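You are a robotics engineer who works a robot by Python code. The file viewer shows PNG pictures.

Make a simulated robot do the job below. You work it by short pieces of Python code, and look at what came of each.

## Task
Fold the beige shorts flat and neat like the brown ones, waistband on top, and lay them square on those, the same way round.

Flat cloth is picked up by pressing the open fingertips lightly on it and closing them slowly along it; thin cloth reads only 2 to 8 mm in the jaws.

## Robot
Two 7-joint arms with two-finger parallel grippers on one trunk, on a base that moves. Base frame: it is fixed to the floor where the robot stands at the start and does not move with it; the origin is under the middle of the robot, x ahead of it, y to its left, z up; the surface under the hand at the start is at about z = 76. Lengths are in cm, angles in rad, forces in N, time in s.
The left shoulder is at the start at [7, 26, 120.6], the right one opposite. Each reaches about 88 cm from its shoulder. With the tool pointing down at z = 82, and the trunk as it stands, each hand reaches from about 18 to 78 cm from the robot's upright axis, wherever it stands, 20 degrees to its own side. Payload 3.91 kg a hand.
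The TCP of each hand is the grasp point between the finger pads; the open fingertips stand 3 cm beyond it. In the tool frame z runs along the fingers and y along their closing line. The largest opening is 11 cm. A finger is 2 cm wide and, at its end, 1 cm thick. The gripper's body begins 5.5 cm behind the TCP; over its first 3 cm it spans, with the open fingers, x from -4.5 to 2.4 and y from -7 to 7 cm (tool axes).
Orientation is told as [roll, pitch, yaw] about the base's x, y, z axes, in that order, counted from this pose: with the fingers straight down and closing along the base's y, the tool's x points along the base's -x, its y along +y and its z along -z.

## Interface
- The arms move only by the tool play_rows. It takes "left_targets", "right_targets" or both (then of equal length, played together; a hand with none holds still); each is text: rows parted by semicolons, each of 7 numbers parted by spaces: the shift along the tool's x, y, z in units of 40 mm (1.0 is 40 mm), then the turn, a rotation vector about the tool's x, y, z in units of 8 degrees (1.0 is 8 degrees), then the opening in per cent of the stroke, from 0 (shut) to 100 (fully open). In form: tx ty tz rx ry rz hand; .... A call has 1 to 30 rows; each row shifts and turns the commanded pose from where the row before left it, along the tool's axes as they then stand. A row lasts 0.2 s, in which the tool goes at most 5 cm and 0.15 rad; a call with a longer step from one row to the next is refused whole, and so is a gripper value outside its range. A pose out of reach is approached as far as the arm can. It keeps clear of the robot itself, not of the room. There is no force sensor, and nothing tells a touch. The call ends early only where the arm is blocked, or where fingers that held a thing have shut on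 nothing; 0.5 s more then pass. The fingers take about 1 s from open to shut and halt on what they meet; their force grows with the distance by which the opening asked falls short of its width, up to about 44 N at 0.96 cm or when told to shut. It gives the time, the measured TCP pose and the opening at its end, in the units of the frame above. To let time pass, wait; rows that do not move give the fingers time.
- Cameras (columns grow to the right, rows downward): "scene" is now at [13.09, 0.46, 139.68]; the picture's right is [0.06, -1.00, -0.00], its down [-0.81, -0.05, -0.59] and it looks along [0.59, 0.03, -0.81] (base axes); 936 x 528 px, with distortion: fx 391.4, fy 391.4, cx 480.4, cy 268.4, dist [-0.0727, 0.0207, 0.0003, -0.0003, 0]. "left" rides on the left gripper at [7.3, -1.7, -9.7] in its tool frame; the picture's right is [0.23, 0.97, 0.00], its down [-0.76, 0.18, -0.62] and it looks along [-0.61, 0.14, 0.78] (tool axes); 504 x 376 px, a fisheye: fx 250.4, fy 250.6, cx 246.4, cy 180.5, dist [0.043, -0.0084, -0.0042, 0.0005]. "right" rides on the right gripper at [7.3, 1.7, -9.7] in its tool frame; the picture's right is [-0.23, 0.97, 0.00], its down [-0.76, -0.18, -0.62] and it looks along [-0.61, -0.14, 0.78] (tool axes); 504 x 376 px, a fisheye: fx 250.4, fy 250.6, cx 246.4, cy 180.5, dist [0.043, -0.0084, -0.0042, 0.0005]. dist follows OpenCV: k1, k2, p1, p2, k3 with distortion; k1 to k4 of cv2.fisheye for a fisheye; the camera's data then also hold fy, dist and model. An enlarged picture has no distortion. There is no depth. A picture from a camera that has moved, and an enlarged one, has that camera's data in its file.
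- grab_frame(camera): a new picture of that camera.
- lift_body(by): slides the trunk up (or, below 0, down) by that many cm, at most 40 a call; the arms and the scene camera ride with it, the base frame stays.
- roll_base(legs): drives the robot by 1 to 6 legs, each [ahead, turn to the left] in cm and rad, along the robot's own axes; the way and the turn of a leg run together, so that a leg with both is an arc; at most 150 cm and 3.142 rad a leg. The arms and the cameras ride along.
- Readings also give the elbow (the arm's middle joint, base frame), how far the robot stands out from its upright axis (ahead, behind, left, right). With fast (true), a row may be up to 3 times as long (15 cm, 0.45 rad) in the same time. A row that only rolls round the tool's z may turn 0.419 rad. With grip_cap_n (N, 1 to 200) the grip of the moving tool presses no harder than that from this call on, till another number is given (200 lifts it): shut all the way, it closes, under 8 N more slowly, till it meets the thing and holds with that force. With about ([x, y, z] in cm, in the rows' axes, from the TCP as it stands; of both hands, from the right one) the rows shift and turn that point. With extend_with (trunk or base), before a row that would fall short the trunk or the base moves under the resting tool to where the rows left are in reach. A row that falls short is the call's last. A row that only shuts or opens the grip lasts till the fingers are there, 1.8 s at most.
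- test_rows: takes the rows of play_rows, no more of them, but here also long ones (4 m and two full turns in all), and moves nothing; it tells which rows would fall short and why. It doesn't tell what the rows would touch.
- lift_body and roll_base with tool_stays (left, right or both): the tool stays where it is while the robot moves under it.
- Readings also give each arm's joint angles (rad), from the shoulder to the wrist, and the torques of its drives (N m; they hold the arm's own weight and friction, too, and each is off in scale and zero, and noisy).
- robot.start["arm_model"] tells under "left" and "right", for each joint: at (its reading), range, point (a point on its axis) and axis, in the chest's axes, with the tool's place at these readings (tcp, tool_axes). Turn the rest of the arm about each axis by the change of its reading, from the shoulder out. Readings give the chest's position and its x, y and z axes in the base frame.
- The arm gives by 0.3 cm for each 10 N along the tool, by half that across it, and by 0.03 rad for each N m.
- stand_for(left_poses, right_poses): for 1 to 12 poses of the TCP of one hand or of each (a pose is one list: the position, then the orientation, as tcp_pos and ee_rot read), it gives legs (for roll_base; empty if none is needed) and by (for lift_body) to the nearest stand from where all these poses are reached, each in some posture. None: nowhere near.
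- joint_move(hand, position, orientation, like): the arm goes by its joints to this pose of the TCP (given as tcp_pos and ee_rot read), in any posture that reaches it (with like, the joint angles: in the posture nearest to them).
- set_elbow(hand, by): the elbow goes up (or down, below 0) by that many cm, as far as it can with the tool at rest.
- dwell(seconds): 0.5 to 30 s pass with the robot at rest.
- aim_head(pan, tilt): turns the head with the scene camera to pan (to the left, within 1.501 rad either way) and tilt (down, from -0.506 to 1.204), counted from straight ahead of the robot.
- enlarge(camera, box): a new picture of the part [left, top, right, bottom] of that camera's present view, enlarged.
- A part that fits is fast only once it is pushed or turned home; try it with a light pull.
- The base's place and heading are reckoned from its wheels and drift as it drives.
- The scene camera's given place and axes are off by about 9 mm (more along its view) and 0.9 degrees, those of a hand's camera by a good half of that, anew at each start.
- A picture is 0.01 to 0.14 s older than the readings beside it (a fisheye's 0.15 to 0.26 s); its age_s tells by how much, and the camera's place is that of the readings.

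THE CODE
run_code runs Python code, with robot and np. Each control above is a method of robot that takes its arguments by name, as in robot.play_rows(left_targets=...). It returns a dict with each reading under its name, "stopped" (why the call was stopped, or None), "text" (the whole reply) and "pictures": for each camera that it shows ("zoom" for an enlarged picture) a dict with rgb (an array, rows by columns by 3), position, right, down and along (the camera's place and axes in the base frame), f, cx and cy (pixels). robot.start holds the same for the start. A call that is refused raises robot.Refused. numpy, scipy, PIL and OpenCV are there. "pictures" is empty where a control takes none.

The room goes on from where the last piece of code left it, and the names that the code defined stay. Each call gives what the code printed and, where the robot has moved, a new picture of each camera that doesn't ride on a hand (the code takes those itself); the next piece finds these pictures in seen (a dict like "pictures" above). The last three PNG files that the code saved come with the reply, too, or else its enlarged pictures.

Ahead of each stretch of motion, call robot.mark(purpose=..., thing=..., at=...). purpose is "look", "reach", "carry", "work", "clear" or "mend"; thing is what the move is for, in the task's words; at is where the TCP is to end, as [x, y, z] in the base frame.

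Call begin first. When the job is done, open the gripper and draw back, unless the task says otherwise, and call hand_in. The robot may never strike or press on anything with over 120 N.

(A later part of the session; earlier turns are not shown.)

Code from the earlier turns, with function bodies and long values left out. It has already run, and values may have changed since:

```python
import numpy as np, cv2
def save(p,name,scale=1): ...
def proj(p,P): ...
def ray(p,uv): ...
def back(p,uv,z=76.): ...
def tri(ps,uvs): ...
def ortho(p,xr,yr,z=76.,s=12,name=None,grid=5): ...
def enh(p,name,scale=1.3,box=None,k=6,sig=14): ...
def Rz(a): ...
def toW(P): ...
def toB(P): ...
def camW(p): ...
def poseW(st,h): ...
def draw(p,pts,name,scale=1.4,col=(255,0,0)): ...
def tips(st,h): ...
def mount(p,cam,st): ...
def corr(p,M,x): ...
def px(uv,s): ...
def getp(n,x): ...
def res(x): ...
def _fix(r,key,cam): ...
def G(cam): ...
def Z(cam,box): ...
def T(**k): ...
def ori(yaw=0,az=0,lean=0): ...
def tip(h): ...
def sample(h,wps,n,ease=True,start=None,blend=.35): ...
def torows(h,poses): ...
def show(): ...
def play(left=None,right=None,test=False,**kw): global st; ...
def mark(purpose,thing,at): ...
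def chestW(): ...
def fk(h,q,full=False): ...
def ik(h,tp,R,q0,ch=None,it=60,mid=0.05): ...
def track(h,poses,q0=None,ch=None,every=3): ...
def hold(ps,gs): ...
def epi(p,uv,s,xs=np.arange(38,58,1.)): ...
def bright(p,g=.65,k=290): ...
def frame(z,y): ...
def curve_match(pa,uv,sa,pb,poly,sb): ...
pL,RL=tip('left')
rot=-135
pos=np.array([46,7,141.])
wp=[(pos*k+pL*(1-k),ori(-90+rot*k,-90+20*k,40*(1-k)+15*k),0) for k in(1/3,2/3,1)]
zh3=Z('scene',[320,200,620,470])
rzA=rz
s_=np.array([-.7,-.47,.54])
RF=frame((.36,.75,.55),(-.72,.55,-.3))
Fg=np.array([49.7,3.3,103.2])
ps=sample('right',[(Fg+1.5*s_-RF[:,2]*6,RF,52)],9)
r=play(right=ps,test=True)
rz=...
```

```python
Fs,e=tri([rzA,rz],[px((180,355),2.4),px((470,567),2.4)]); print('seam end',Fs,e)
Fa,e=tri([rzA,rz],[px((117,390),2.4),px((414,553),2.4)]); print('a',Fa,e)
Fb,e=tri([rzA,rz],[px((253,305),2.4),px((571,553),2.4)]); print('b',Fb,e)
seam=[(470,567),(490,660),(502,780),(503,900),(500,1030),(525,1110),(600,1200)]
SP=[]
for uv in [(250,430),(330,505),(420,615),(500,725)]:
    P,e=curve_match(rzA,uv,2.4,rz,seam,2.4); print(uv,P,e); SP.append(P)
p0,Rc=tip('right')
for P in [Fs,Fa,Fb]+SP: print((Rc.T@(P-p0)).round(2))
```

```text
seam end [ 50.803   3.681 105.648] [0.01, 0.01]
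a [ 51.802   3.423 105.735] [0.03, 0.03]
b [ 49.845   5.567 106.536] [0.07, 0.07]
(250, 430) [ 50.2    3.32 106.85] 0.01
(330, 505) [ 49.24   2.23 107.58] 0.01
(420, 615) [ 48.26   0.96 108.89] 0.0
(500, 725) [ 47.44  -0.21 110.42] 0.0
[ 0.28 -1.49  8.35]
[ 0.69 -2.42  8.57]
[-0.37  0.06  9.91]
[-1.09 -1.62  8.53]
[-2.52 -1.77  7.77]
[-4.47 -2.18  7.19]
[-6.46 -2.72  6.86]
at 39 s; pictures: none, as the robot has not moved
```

```python
g=p0+Rc@np.array([-1.25,-1.5,11.1]); gm=p0+Rc@np.array([-1.1,-1.45,5.])
ps=hold(sample('right',[(gm,Rc,47),(g,Rc,47)],8),[32,16,0,0])
r=play(right=ps,test=True)
if 'every row' in r['text']:
    mark('reach','beige shorts, hem corner',g-3*Rc[:,2])
    play(right=ps)
    rz=Z('right',[150,40,350,240]); save(bright(rz,.8,285),'a.png',2)
```

```text
right rows 12 max step [1.904 0.   ]
every row is in reach
left tip [ 46.     7.   140.98] z [ 0.09 -0.25 -0.96] y [-0.71 -0.7   0.11] w 0.39 q [2.92, 0.11, -2.409, 1.36, -0.703, 1.408, -0.77] tq [13.24, 2.98, 1.61, -10.19, 0.49, 0.09, -0.25]
right tip [ 50.87   5.21 108.33] z [0.36 0.75 0.55] y [-0.75  0.59 -0.3 ] w 0.27 q [1.018, 0.374, -1.829, 1.794, 0.953, 0.166, 0.579] tq [12.87, 0.27, 8.19, 3.1, 2.17, 0.38, -0.03]
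t 43.5 chest [  0.   -0.  120.7] stopped None
at 44 s; pictures: scene, a.png
```

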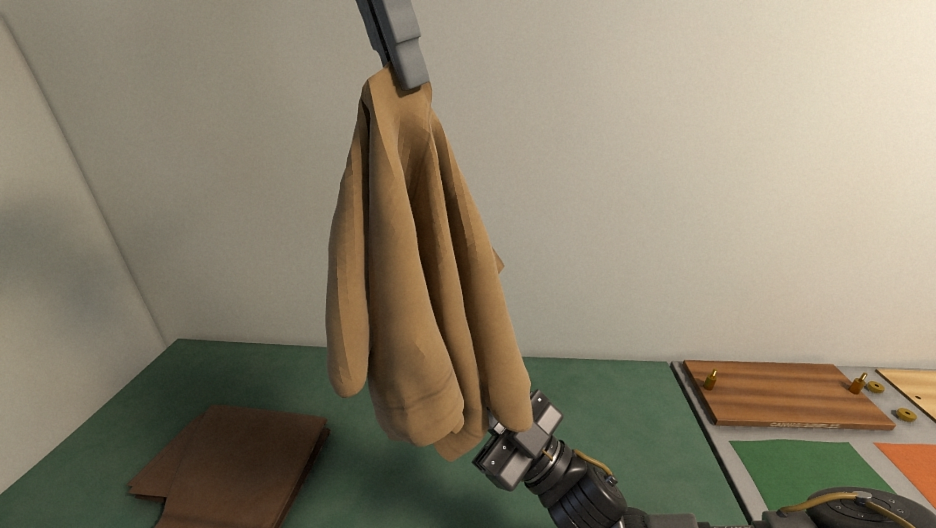

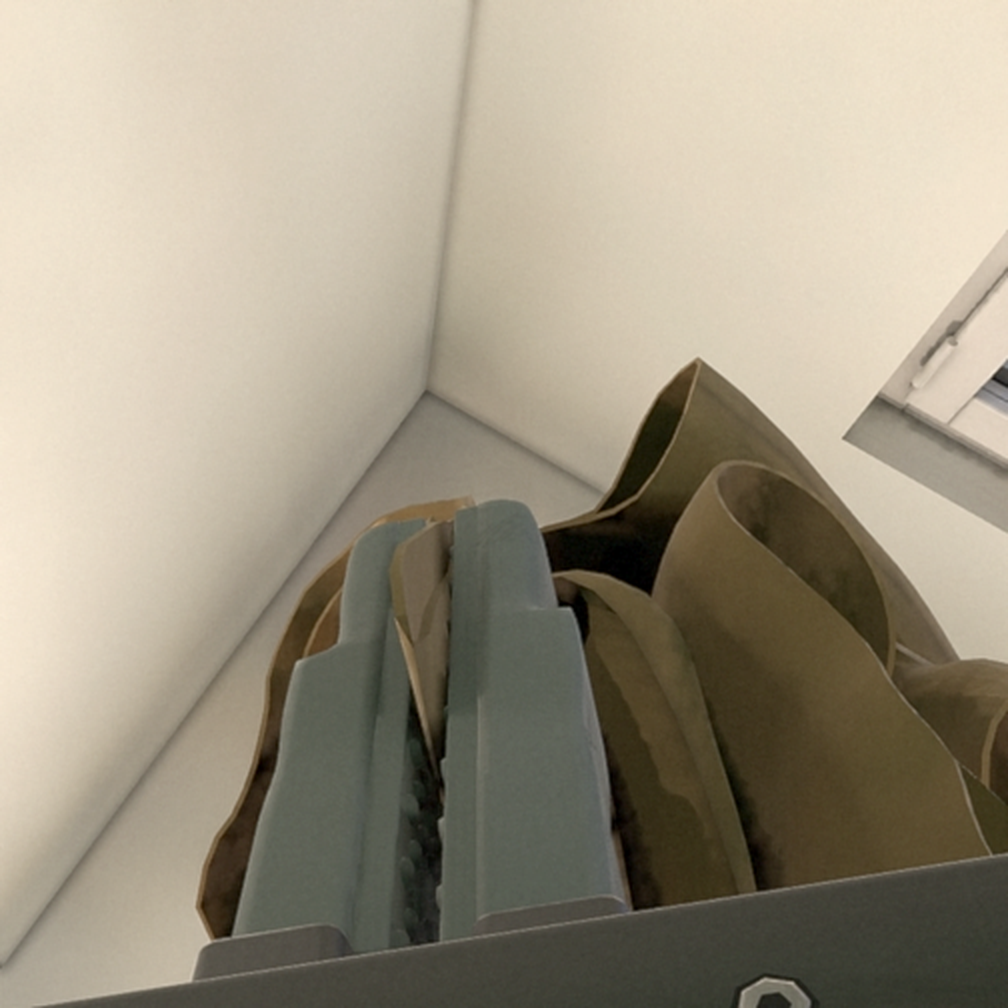

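```python
pr=sample('right',[([51,-8,116],ori(80,80,85),0,1),([50,-12,130],ori(90,90,45),0,1),([50,-11,141],ori(90,90,20),0,1)],26)
pl=sample('left',[([47,17,134],ori(-180,-85,35),0,1),([48,15,122],ori(-135,-90,60),0,1),([49,5,115],ori(-90,-90,85),0,1)],26)
print([round(np.linalg.norm(a[0]-b[0])) for a,b in zip(pl,pr)])
r=play(left=pl,right=pr,test=True); track('left',pl,every=8); track('right',pr,every=8)
```

```text
[33, 32, 31, 30, 29, 29, 29, 29, 29, 29, 28, 27, 27, 26, 27, 27, 27, 27, 27, 27, 28, 28, 29, 30, 30, 31]
left rows 26 max step [1.738 0.12 ]
right rows 26 max step [2.236 0.11 ]
every row is in reach
0 [ 46.   7. 141.] [ 2.91  0.13 -2.39  1.36 -0.75  1.4  -0.78] err 0.0 elbow [ 19.  28. 157.]
8 [ 47.  16. 134.] [ 2.59  0.7  -1.87  1.67 -1.1   1.01 -0.15] err 0.0 elbow [ 26.  47. 146.]
16 [ 48.  14. 122.] [ 1.94  1.05 -1.51  1.99 -0.69  0.7   0.81] err 0.0 elbow [ 29.  56. 129.]
24 [ 49.   5. 115.] [ 1.4   0.96 -1.4   2.06 -0.22  0.43  1.42] err 0.0 elbow [ 33.  54. 117.]
25 [ 49.   5. 115.] [ 1.38  0.95 -1.39  2.06 -0.21  0.42  1.44] err 0.0 elbow [ 33.  54. 117.]
0 [ 51.   5. 109.] [ 1.02  0.4  -1.81  1.82  0.91  0.15  0.59] err 0.0 elbow [ 36. -40. 101.]
8 [ 51.  -7. 116.] [ 1.62  0.89 -1.73  2.06  0.04  0.27  1.51] err 0.0 elbow [ 31. -55. 121.]
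16 [ 50. -12. 130.] [ 2.31  0.63 -1.74  1.62 -0.86  0.92  1.54] err 0.0 elbow [ 29. -47. 142.]
24 [ 50. -11. 141.] [ 2.73  0.04 -2.45  1.06 -0.93  1.59  1.21] err 0.0 elbow [ 23. -27. 154.]
25 [ 50. -11. 141.] [ 2.74  0.03 -2.48  1.05 -0.89  1.61  1.23] err 0.0 elbow [ 23. -26. 155.]
at 44 s; pictures: scene
```

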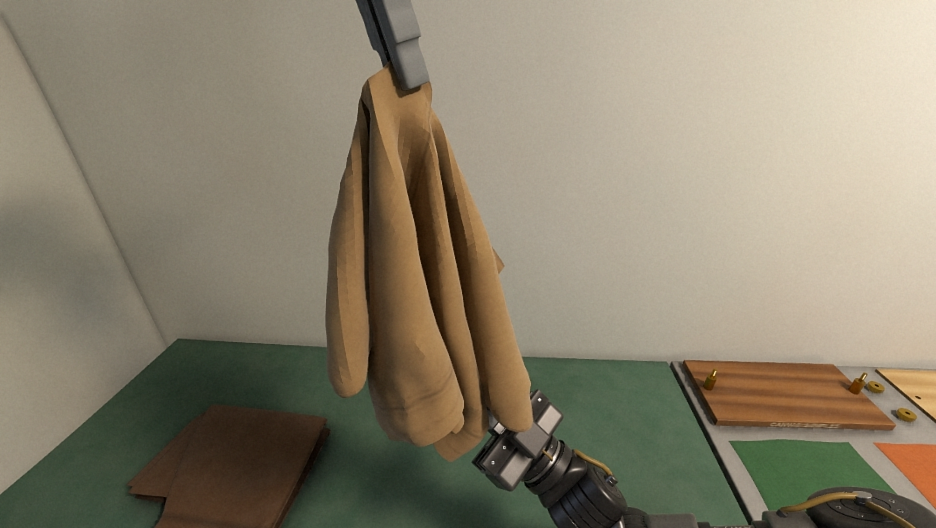

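```python
mark('work','beige shorts',[50,-11,144])
play(left=pl,right=pr)
save(Z('scene',[330,10,760,500]),'a.png',1.5)
```

```text
left tip [ 48.95   5.04 114.99] z [-0.01 -1.   -0.08] y [ 1.   -0.01  0.  ] w 0.38 q [1.477, 0.958, -1.536, 2.059, -0.112, 0.424, 1.454] tq [17.4, 0.62, 8.28, -0.79, 2.1, 0.27, -0.11]
right tip [ 50.08 -10.92 140.93] z [ 0.    0.35 -0.94] y [-1.  0. -0.] w 0.29 q [2.752, 0.08, -2.47, 1.114, -0.634, 1.573, 1.482] tq [11.12, 4.71, 1.92, -7.2, 0.59, -0.08, -0.02]
t 49.3 chest [  0.   -0.  120.5] stopped None
at 49 s; pictures: scene, a.png
```

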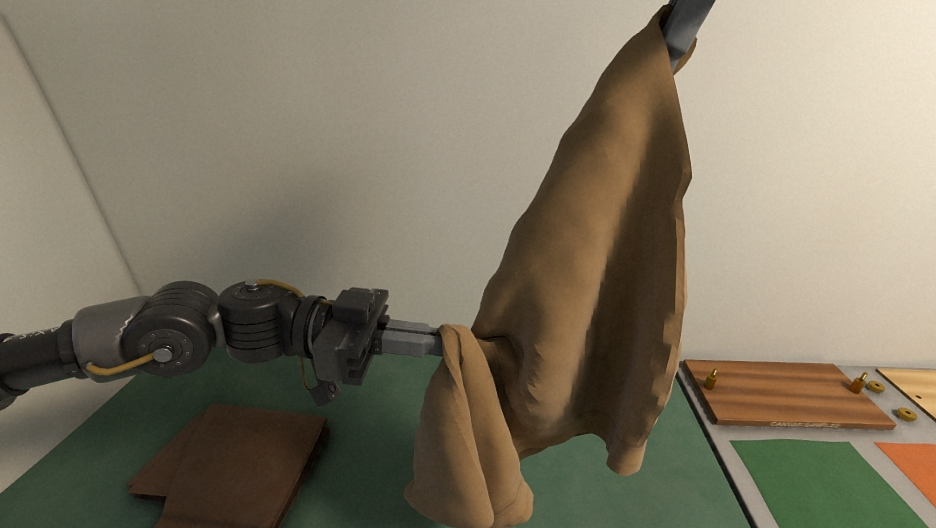

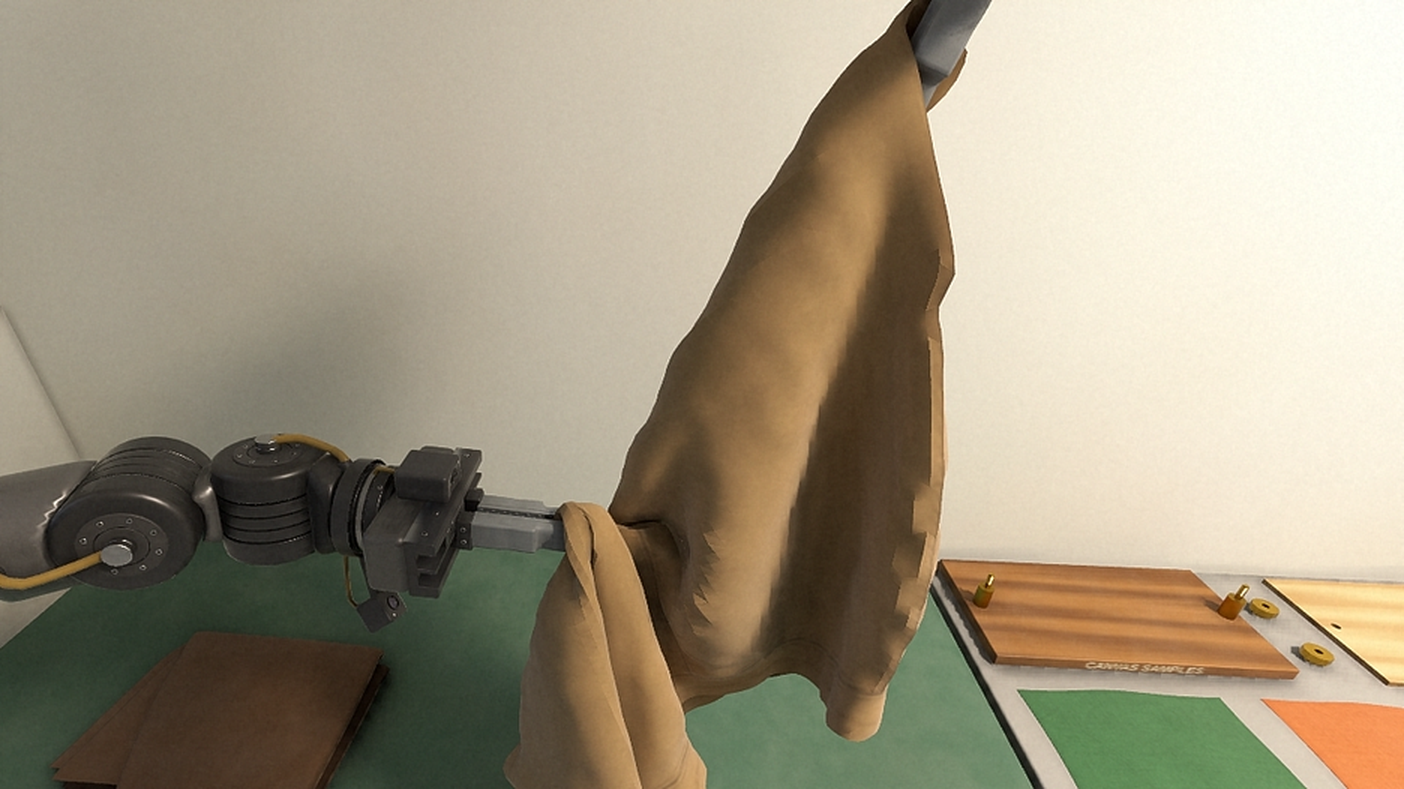

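```python
pL,RL=tip('left'); pR,RR=tip('right')
pl=[(pL,RL,15),(pL,RL,30)]+sample('left',[([49,12,113],RL,40),([49,19,108],RL,45)],9,start=(pL,RL,30))
pr=[(pR,RR,0)]*2+sample('right',[([50,-11,144],RR,0)],9)
r=play(left=pl,right=pr,test=True)
if 'every row' in r['text']:
    mark('work','beige shorts',[49,22,108])
    play(left=pl,right=pr)
    save(G('left'),'b.png',2)
    save(Z('scene',[400,200,800,528]),'a.png',1.5)
```

```text
left rows 11 max step [2.264 0.   ]
right rows 11 max step [0.44 0.  ]
every row is in reach
left tip [ 48.96  19.02 108.03] z [-0.   -1.   -0.09] y [ 1. -0.  0.] w 4.98 q [1.344, 1.218, -1.592, 1.915, -0.096, 0.813, 1.251] tq [14.09, 2.04, 8.66, 0.02, 1.79, 0.31, -0.25]
right tip [ 49.97 -11.1  144.01] z [ 0.    0.35 -0.94] y [-1.  0. -0.] w 0.29 q [2.758, 0.033, -2.538, 0.988, -0.588, 1.693, 1.489] tq [11.21, 5.02, 1.28, -7.2, 0.5, -0.05, -0.03]
t 61.2 chest [  0.   -0.  120.7] stopped None
at 62 s; pictures: scene, b.png, a.png
```

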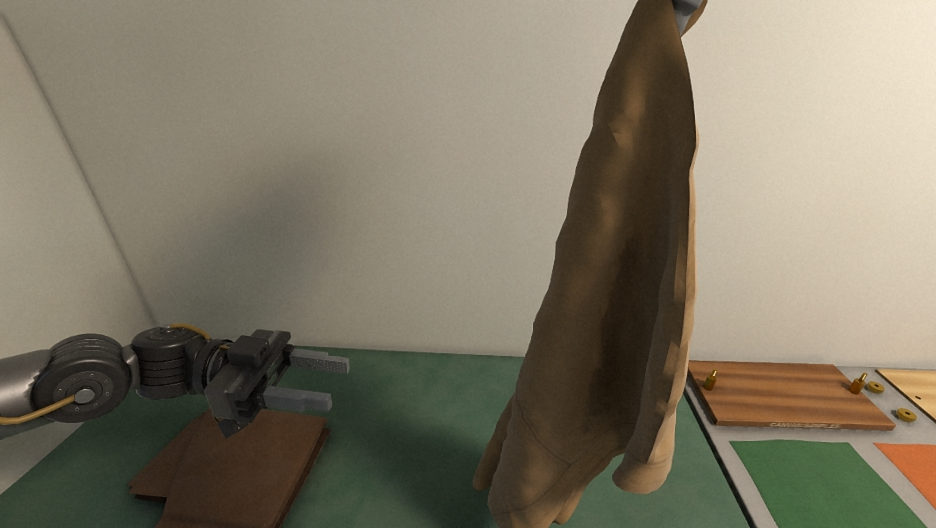

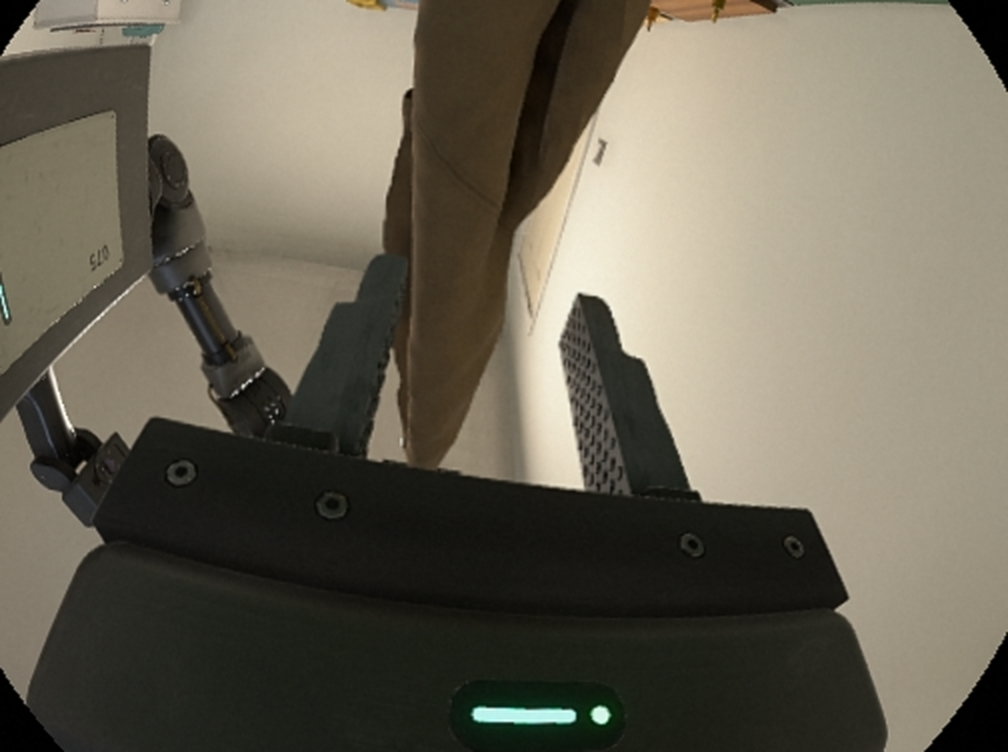

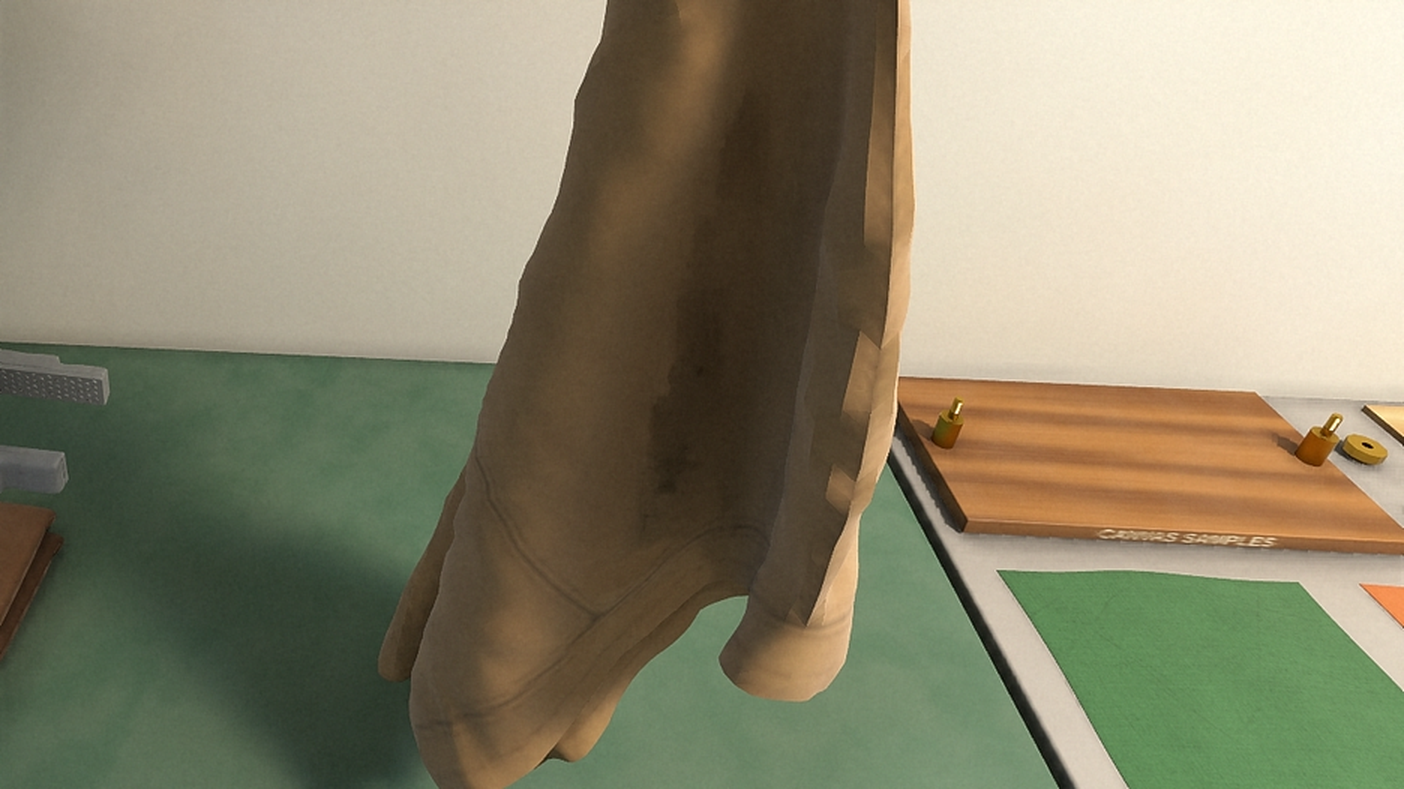

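```python
zs=Z('scene',[560,380,720,510]); save(zs,'a.png',1.3)
zl=Z('left',[150,0,290,130]); save(bright(zl,.8,285),'b.png',2)
zr=Z('right',[130,0,370,220]); save(bright(zr,.8,285),'c.png',2)
```

```text
at 66 s; pictures: a.png, b.png, c.png
```

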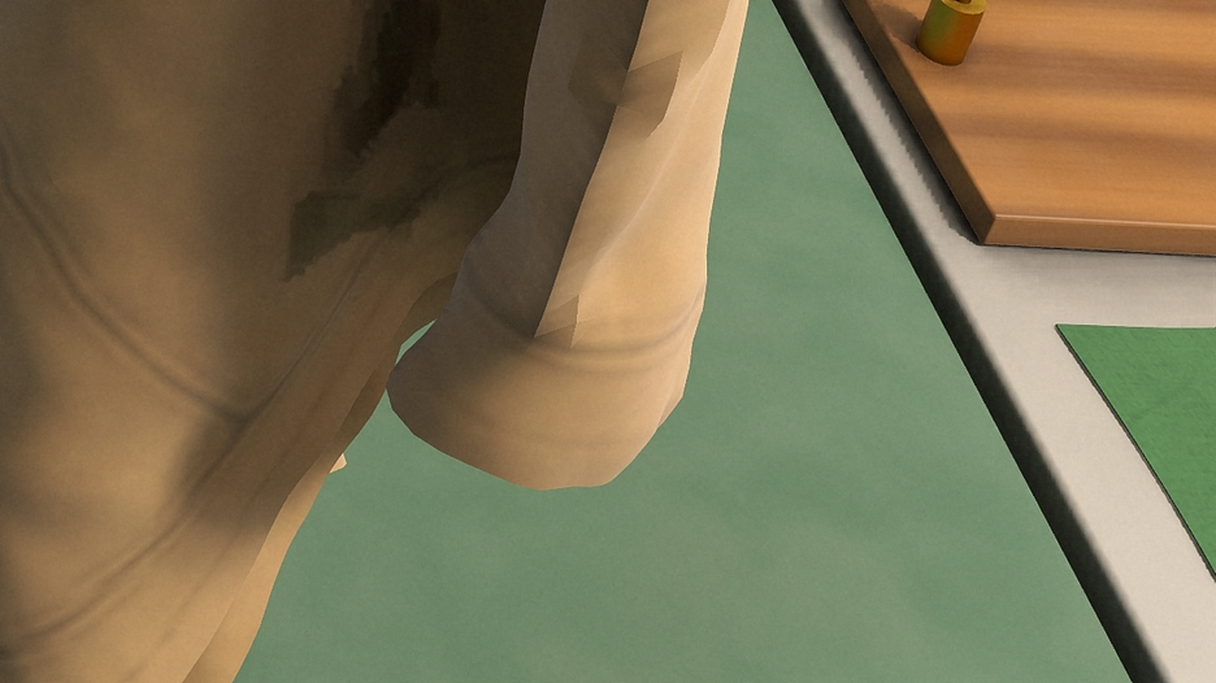

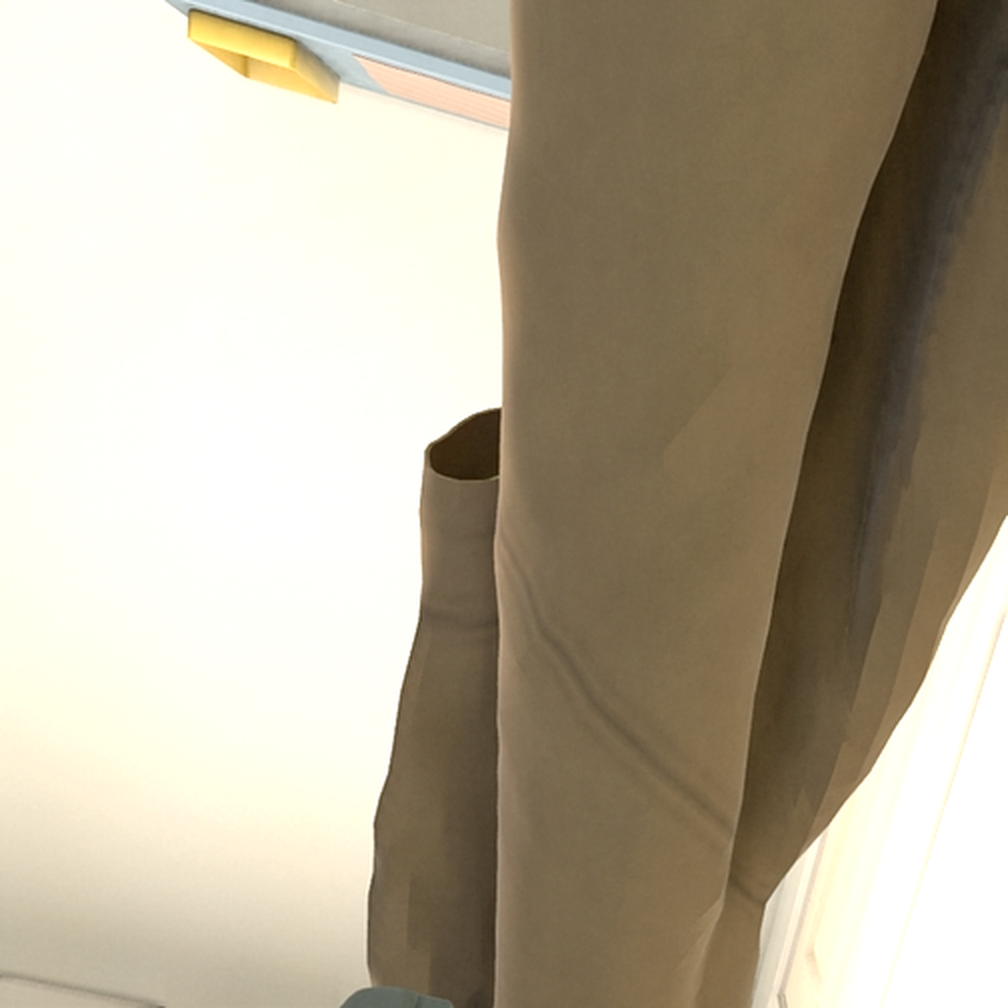

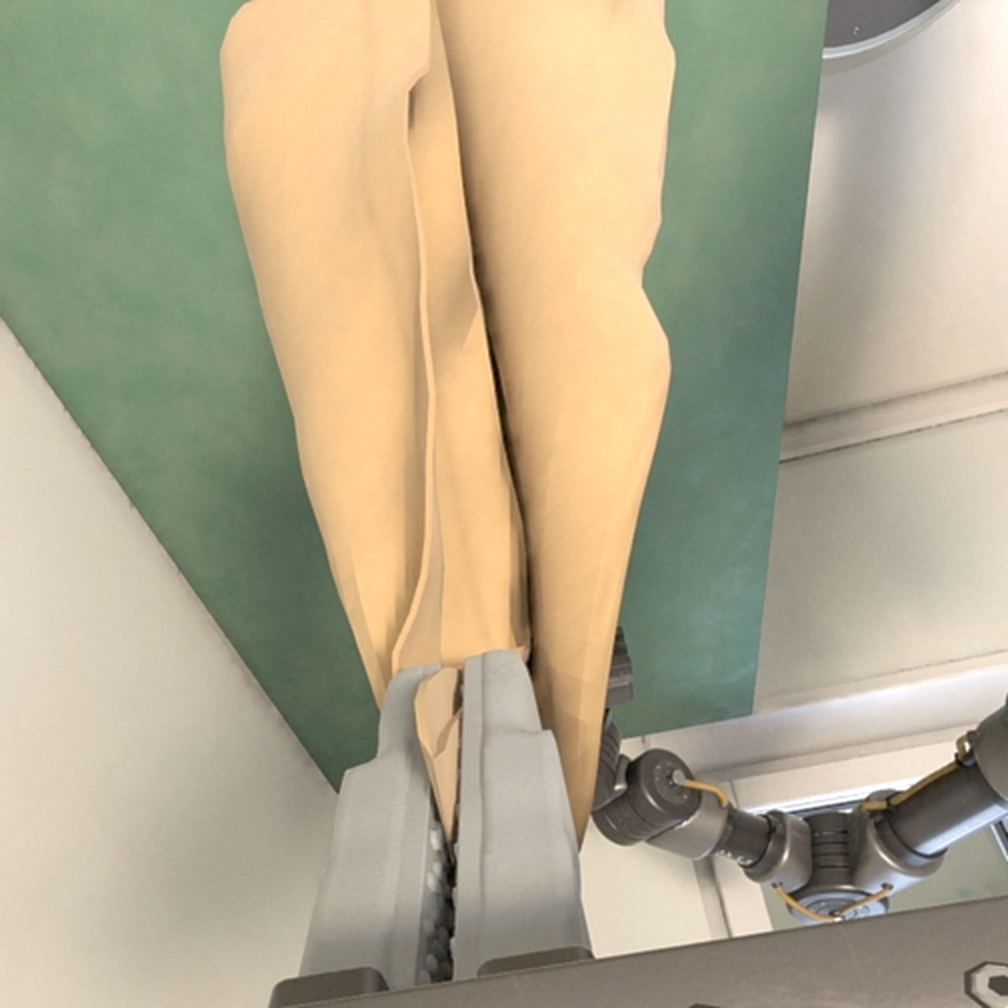

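```python
print(curve_match(zs,(540,490),1.3,zl,[(500,408),(460,420),(428,450),(435,475),(465,482),(498,478)],2))
print(curve_match(zs,(388,385),1.3,zl,[(500,408),(460,420),(428,450),(435,475),(465,482),(498,478)],2))
for rot in(-60,-70,-80):
    pr=sample('right',[([50,-9,144],ori(90+rot,90+rot,20),0)],16)
    print(rot); play(right=pr,test=True); track('right',pr,every=100)
```

```text
(array([ 41.37, -14.15, 104.76]), 0.24)
(array([ 42.99, -11.26, 105.23]), 0.0)
-60
right rows 16 max step [0.231 0.081]
every row is in reach
0 [ 50. -11. 144.] [ 2.76  0.04 -2.53  1.   -0.58  1.68  1.52] err 0.0 elbow [ 22. -27. 155.]
15 [ 50.  -9. 144.] [ 2.85 -0.07 -2.39  1.04 -1.17  1.35  2.1 ] err 0.0 elbow [ 19. -22. 156.]
-70
right rows 16 max step [0.249 0.094]
every row is in reach
0 [ 50. -11. 144.] [ 2.76  0.04 -2.53  1.   -0.59  1.68  1.52] err 0.0 elbow [ 22. -27. 155.]
15 [ 50.  -9. 144.] [ 2.86 -0.11 -2.42  1.02 -1.22  1.34  2.21] err 0.0 elbow [ 19. -20. 156.]
-80
right rows 16 max step [0.266 0.107]
every row is in reach
0 [ 50. -11. 144.] [ 2.76  0.04 -2.53  1.   -0.59  1.68  1.52] err 0.0 elbow [ 22. -27. 155.]
15 [ 50.  -9. 144.] [ 2.87 -0.17 -2.47  1.   -1.25  1.37  2.33] err 0.0 elbow [ 19. -19. 156.]
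at 70 s; pictures: scene
```

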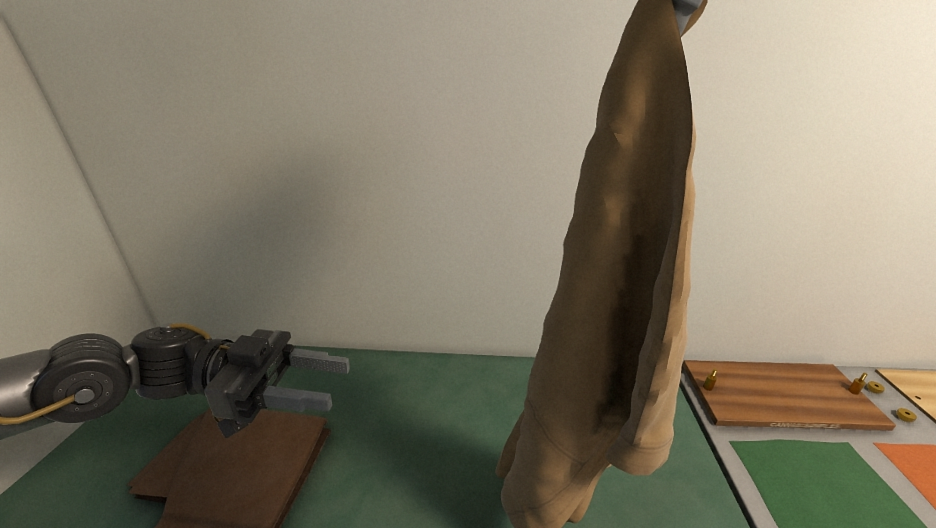

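```python
rot=-90
pr=sample('right',[([49.5,-9,143],ori(90+rot*.85,90+rot*.85,20),0,3),([49,-8,137],ori(90+rot,90+rot,18),0,1.2)],22)
RA=ori(-90,-90,88)
pl=sample('left',[([47.5,12,100],RA,60)],22)
r=play(left=pl,right=pr,test=True)
if 'every row' in r['text']:
    mark('reach','beige shorts, waist corner',[47.5,2,99])
    play(left=pl,right=pr)
    save(bright(G('left'),.8,285),'b.png',2)
    save(Z('scene',[400,300,720,528]),'a.png',1.5)
```

```text
left rows 22 max step [0.573 0.003]
right rows 22 max step [1.125 0.098]
every row is in reach
left tip [ 47.46  12.05 100.04] z [ 0.   -1.   -0.04] y [ 1.    0.   -0.01] w 6.48 q [1.18, 1.059, -1.686, 1.927, 0.058, 0.648, 1.124] tq [15.1, 3.74, 8.0, 1.29, 1.76, 0.62, -0.18]
right tip [ 48.93  -8.09 137.11] z [ 0.31 -0.   -0.95] y [-0.01  1.   -0.01] w 0.27 q [2.8, -0.037, -2.149, 1.288, -1.309, 1.037, 2.71] tq [10.17, 8.53, 1.38, -6.96, 0.26, -0.46, 0.03]
t 79.7 chest [  0.   -0.  120.6] stopped None
at 80 s; pictures: scene, b.png, a.png
```

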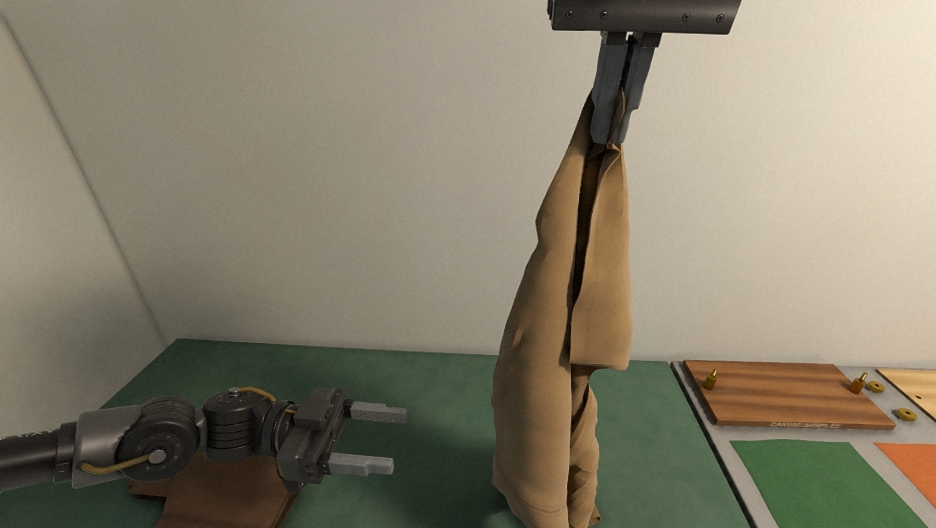

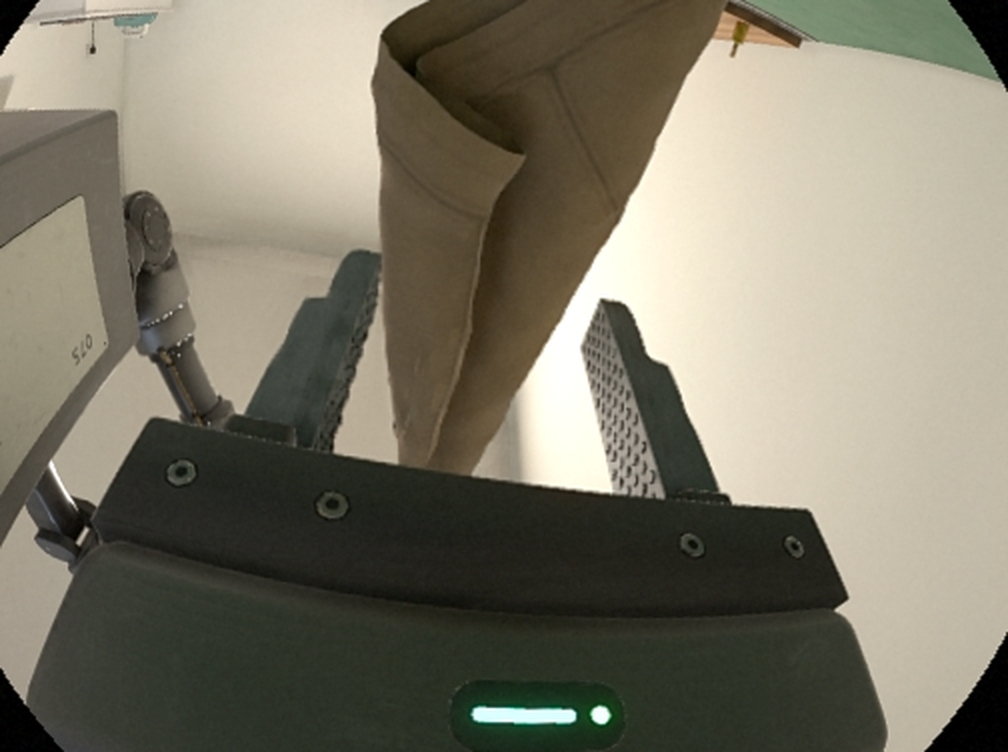

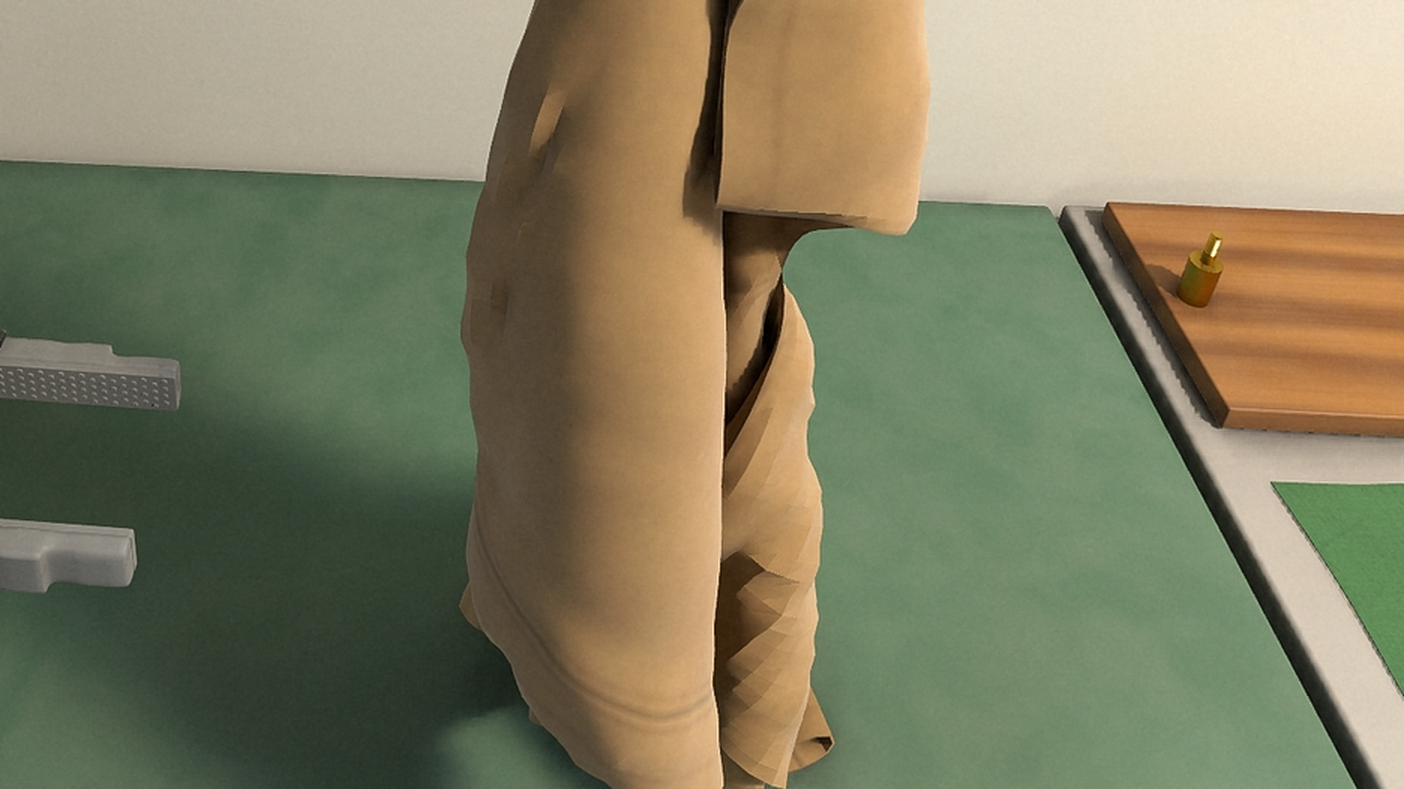

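```python
zl=Z('left',[165,0,325,150]); zs=Z('scene',[450,400,610,528])
draw(bright(zl,.8,285),epi(zs,(0,0),1,np.arange(1)),'a.png',2.4); save(zs,'b.png',1.4)
enh(zl,'c.png',2.2,k=4,sig=8)
```

```text
at 82 s; pictures: a.png, b.png, c.png
```

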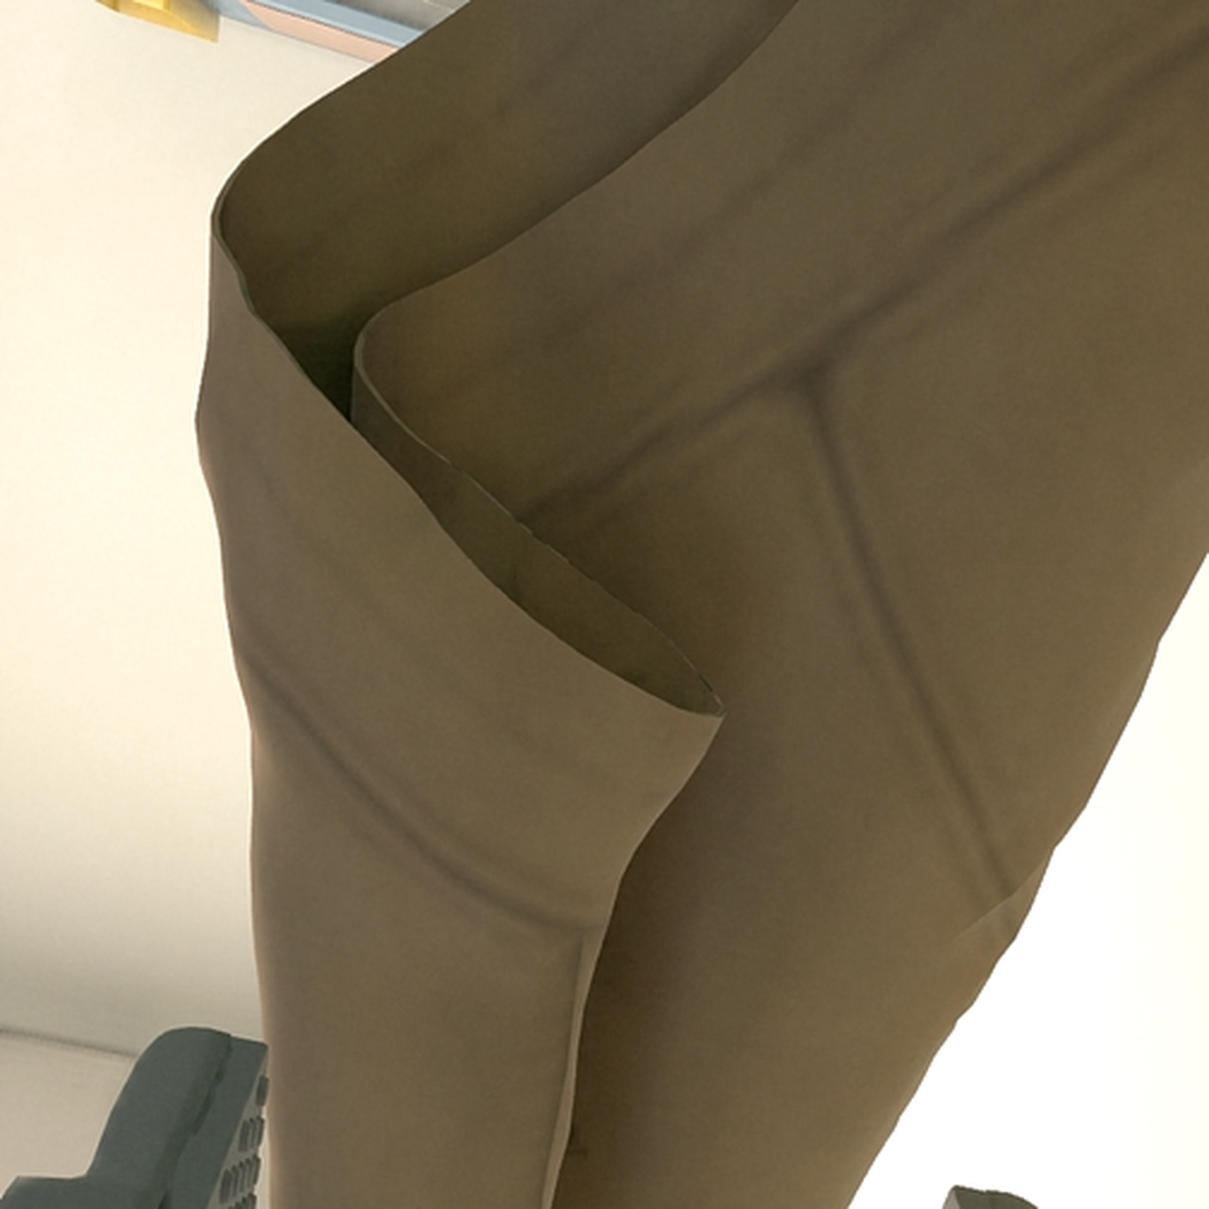

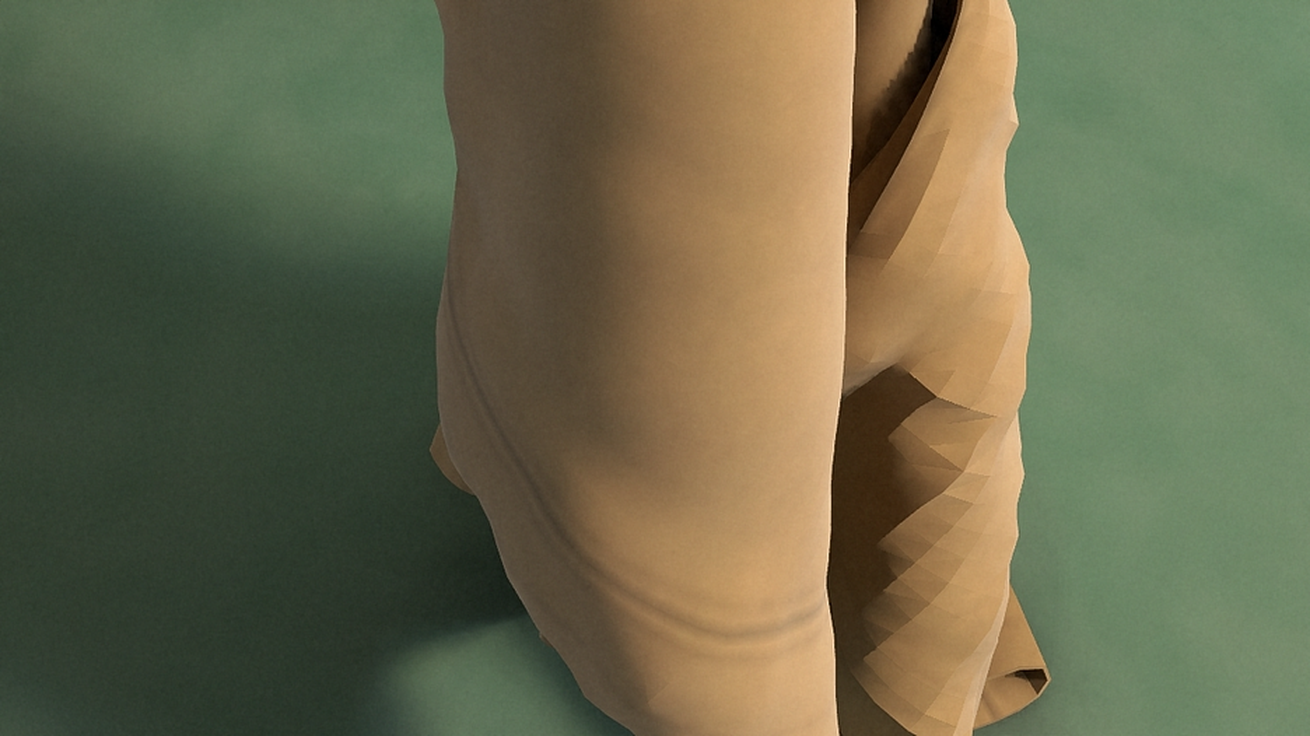

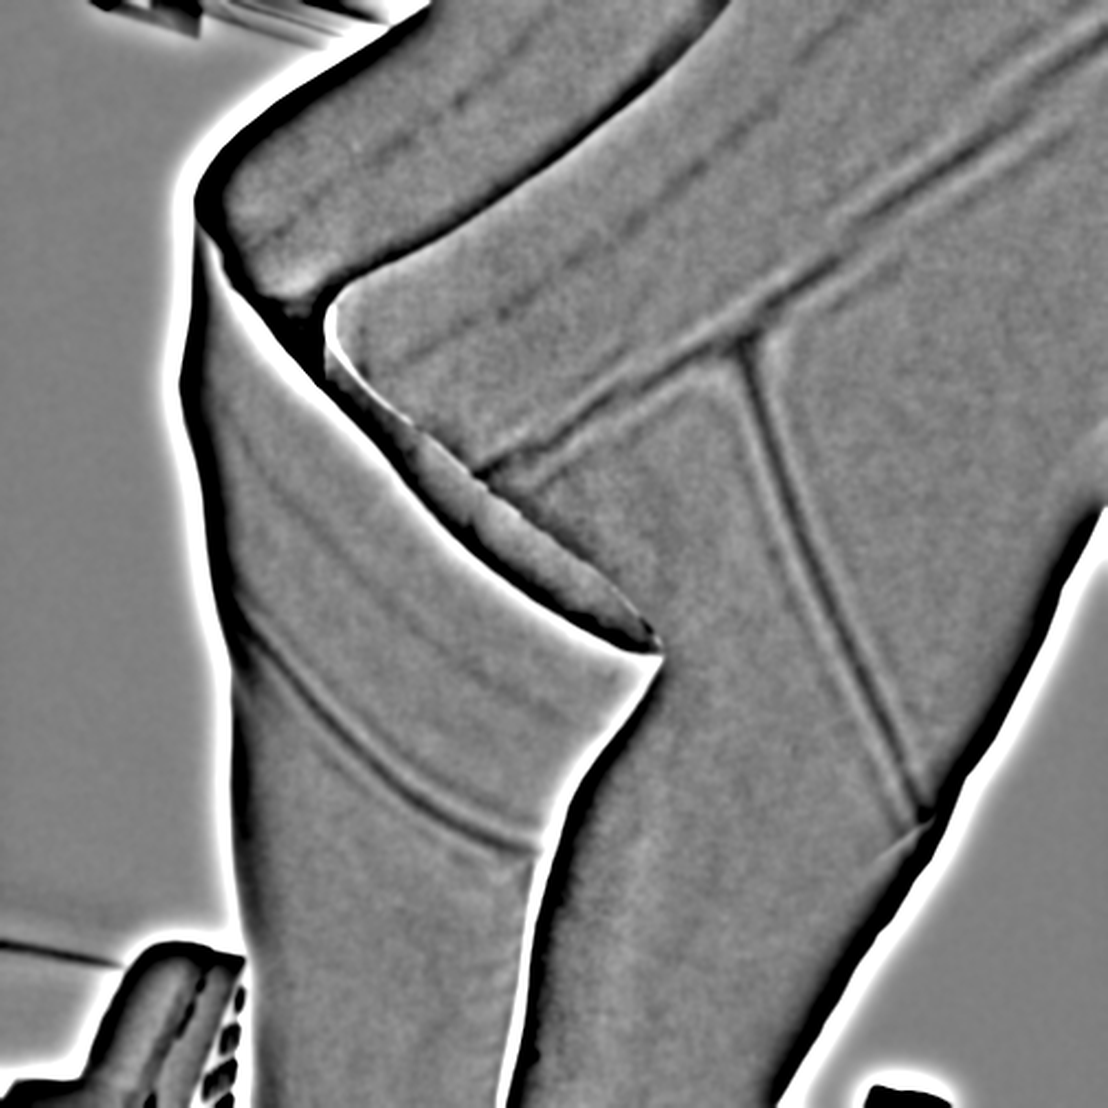

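```python
A,e=tri([zl,zs],[px((724,713),2.4),px((430,452),1.4)]); print(A,e)
rim=[(724,713),(680,708),(600,665),(520,610),(440,525),(350,425),(250,305),(213,220)]
for uv in[(450,482),(475,497),(510,580),(585,700)]: print('rim',uv,curve_match(zs,uv,1.4,zl,rim,2.4))
band=[(600,925),(540,920),(450,875),(350,790),(250,660)]
for uv in[(450,300),(470,370),(500,440),(540,510)]: print('band',uv,curve_match(zs,uv,1.4,zl,band,2.4))
sm=[(724,713),(650,825),(600,930),(578,1060),(550,1200)]
for uv in[(440,425),(437,350),(447,280),(457,170),(445,80)]: print('seam',uv,curve_match(zs,uv,1.4,zl,sm,2.4))
for az in(-120,-140,-160):
    RA=ori(az,az,90)
    ps=sample('left',[(A-RA[:,2]*6+[0,0,1.5],RA,40)],12); ps+=sample('left',[(A+RA[:,2]*2.5+[0,0,1.5],RA,40)],5,start=ps[-1])
    print(az); play(left=ps,test=True); track('left',ps,every=11)
```

```text
[47.241  0.803 96.471] [1.98, 1.98]
rim (450, 482) (array([44.43, -0.1 , 96.27]), 0.01)
rim (475, 497) (array([44.15, -0.67, 96.18]), 0.01)
rim (510, 580) (array([42.8 , -1.48, 95.44]), 0.0)
rim (585, 700) (array([40.96, -3.13, 94.41]), 0.0)
band (450, 300) (array([ 45.48,   0.05, 101.16]), 0.0)
band (470, 370) (array([ 44.2 ,  -0.42, 100.65]), 0.01)
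band (500, 440) (array([ 43.04,  -1.09, 100.07]), 0.01)
band (540, 510) (array([42.  , -1.95, 99.45]), 0.01)
seam (440, 425) (array([47.5 ,  0.54, 96.65]), 1.73)
seam (437, 350) (array([48.18,  0.5 , 97.08]), 0.95)
seam (447, 280) (array([48.83,  0.16, 97.56]), 0.24)
seam (457, 170) (array([ 48.  ,  -0.02, 102.2 ]), 0.0)
seam (445, 80) (array([ 48.12,   0.32, 104.98]), 0.01)
-120
left rows 17 max step [2.833 0.059]
every row is in reach
0 [ 48.  12. 100.] [ 1.18  1.05 -1.67  1.91  0.04  0.66  1.12] err 0.0 elbow [ 29.  56. 112.]
11 [50.  6. 98.] [ 1.28  0.61 -1.72  1.34 -0.21  1.29  0.98] err 0.0 elbow [ 40.  44. 111.]
16 [46. -1. 98.] [ 1.22  0.55 -1.65  1.51 -0.24  1.05  0.99] err 0.0 elbow [ 40.  42. 109.]
-140
left rows 17 max step [2.833 0.098]
every row is in reach
0 [ 48.  12. 100.] [ 1.18  1.04 -1.67  1.9   0.04  0.68  1.12] err 0.0 elbow [ 29.  56. 112.]
11 [52.  5. 98.] [ 1.37  0.29 -1.96  0.87 -0.14  1.8   0.96] err 0.0 elbow [ 45.  32. 112.]
16 [45. -1. 98.] [ 1.37  0.34 -1.9   1.22 -0.18  1.48  0.96] err 0.0 elbow [ 44.  34. 112.]
-160
left rows 17 max step [2.833 0.136]
left hand would fall short: row 10, 11, 12 (row 10: joint 6 at its end (1 is at the shoulder); short by 1.1 cm and 0.105 rad; another posture of the arm reaches the last pose; with extend_with the robot looks for a place from which the rows are in reach)
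0 [ 48.  12. 100.] [ 1.18  1.04 -1.68  1.9   0.03  0.69  1.12] err 0.0 elbow [ 29.  56. 112.]
9 [52.  4. 98.] [ 1.33  0.18 -1.94  0.72  0.22  1.98  1.31] err 2.7 elbow [ 45.  27. 113.]
10 [53.  3. 98.] [ 1.41  0.14 -2.07  0.73 -0.02  1.98  1.01] err 4.3 elbow [ 45.  28. 111.]
11 [53.  3. 98.] [ 1.37  0.16 -2.    0.72  0.2   1.98  1.25] err 5.2 elbow [ 45.  26. 114.]
12 [52.  3. 98.] [ 1.42  0.12 -2.1   0.73 -0.06  1.98  0.95] err 4.6 elbow [ 45.  27. 112.]
13 [50.  2. 98.] [ 1.36  0.14 -2.    0.76  0.2   1.98  1.25] err 3.0 elbow [ 45.  26. 113.]
14 [48.  1. 98.] [ 1.42  0.08 -2.12  0.8  -0.11  1.98  0.89] err 0.9 elbow [ 45.  26. 112.]
16 [45. -0. 98.] [ 1.42  0.1  -2.11  0.92 -0.09  1.9   0.92] err 0.0 elbow [ 45.  25. 113.]
at 82 s; pictures: scene
```

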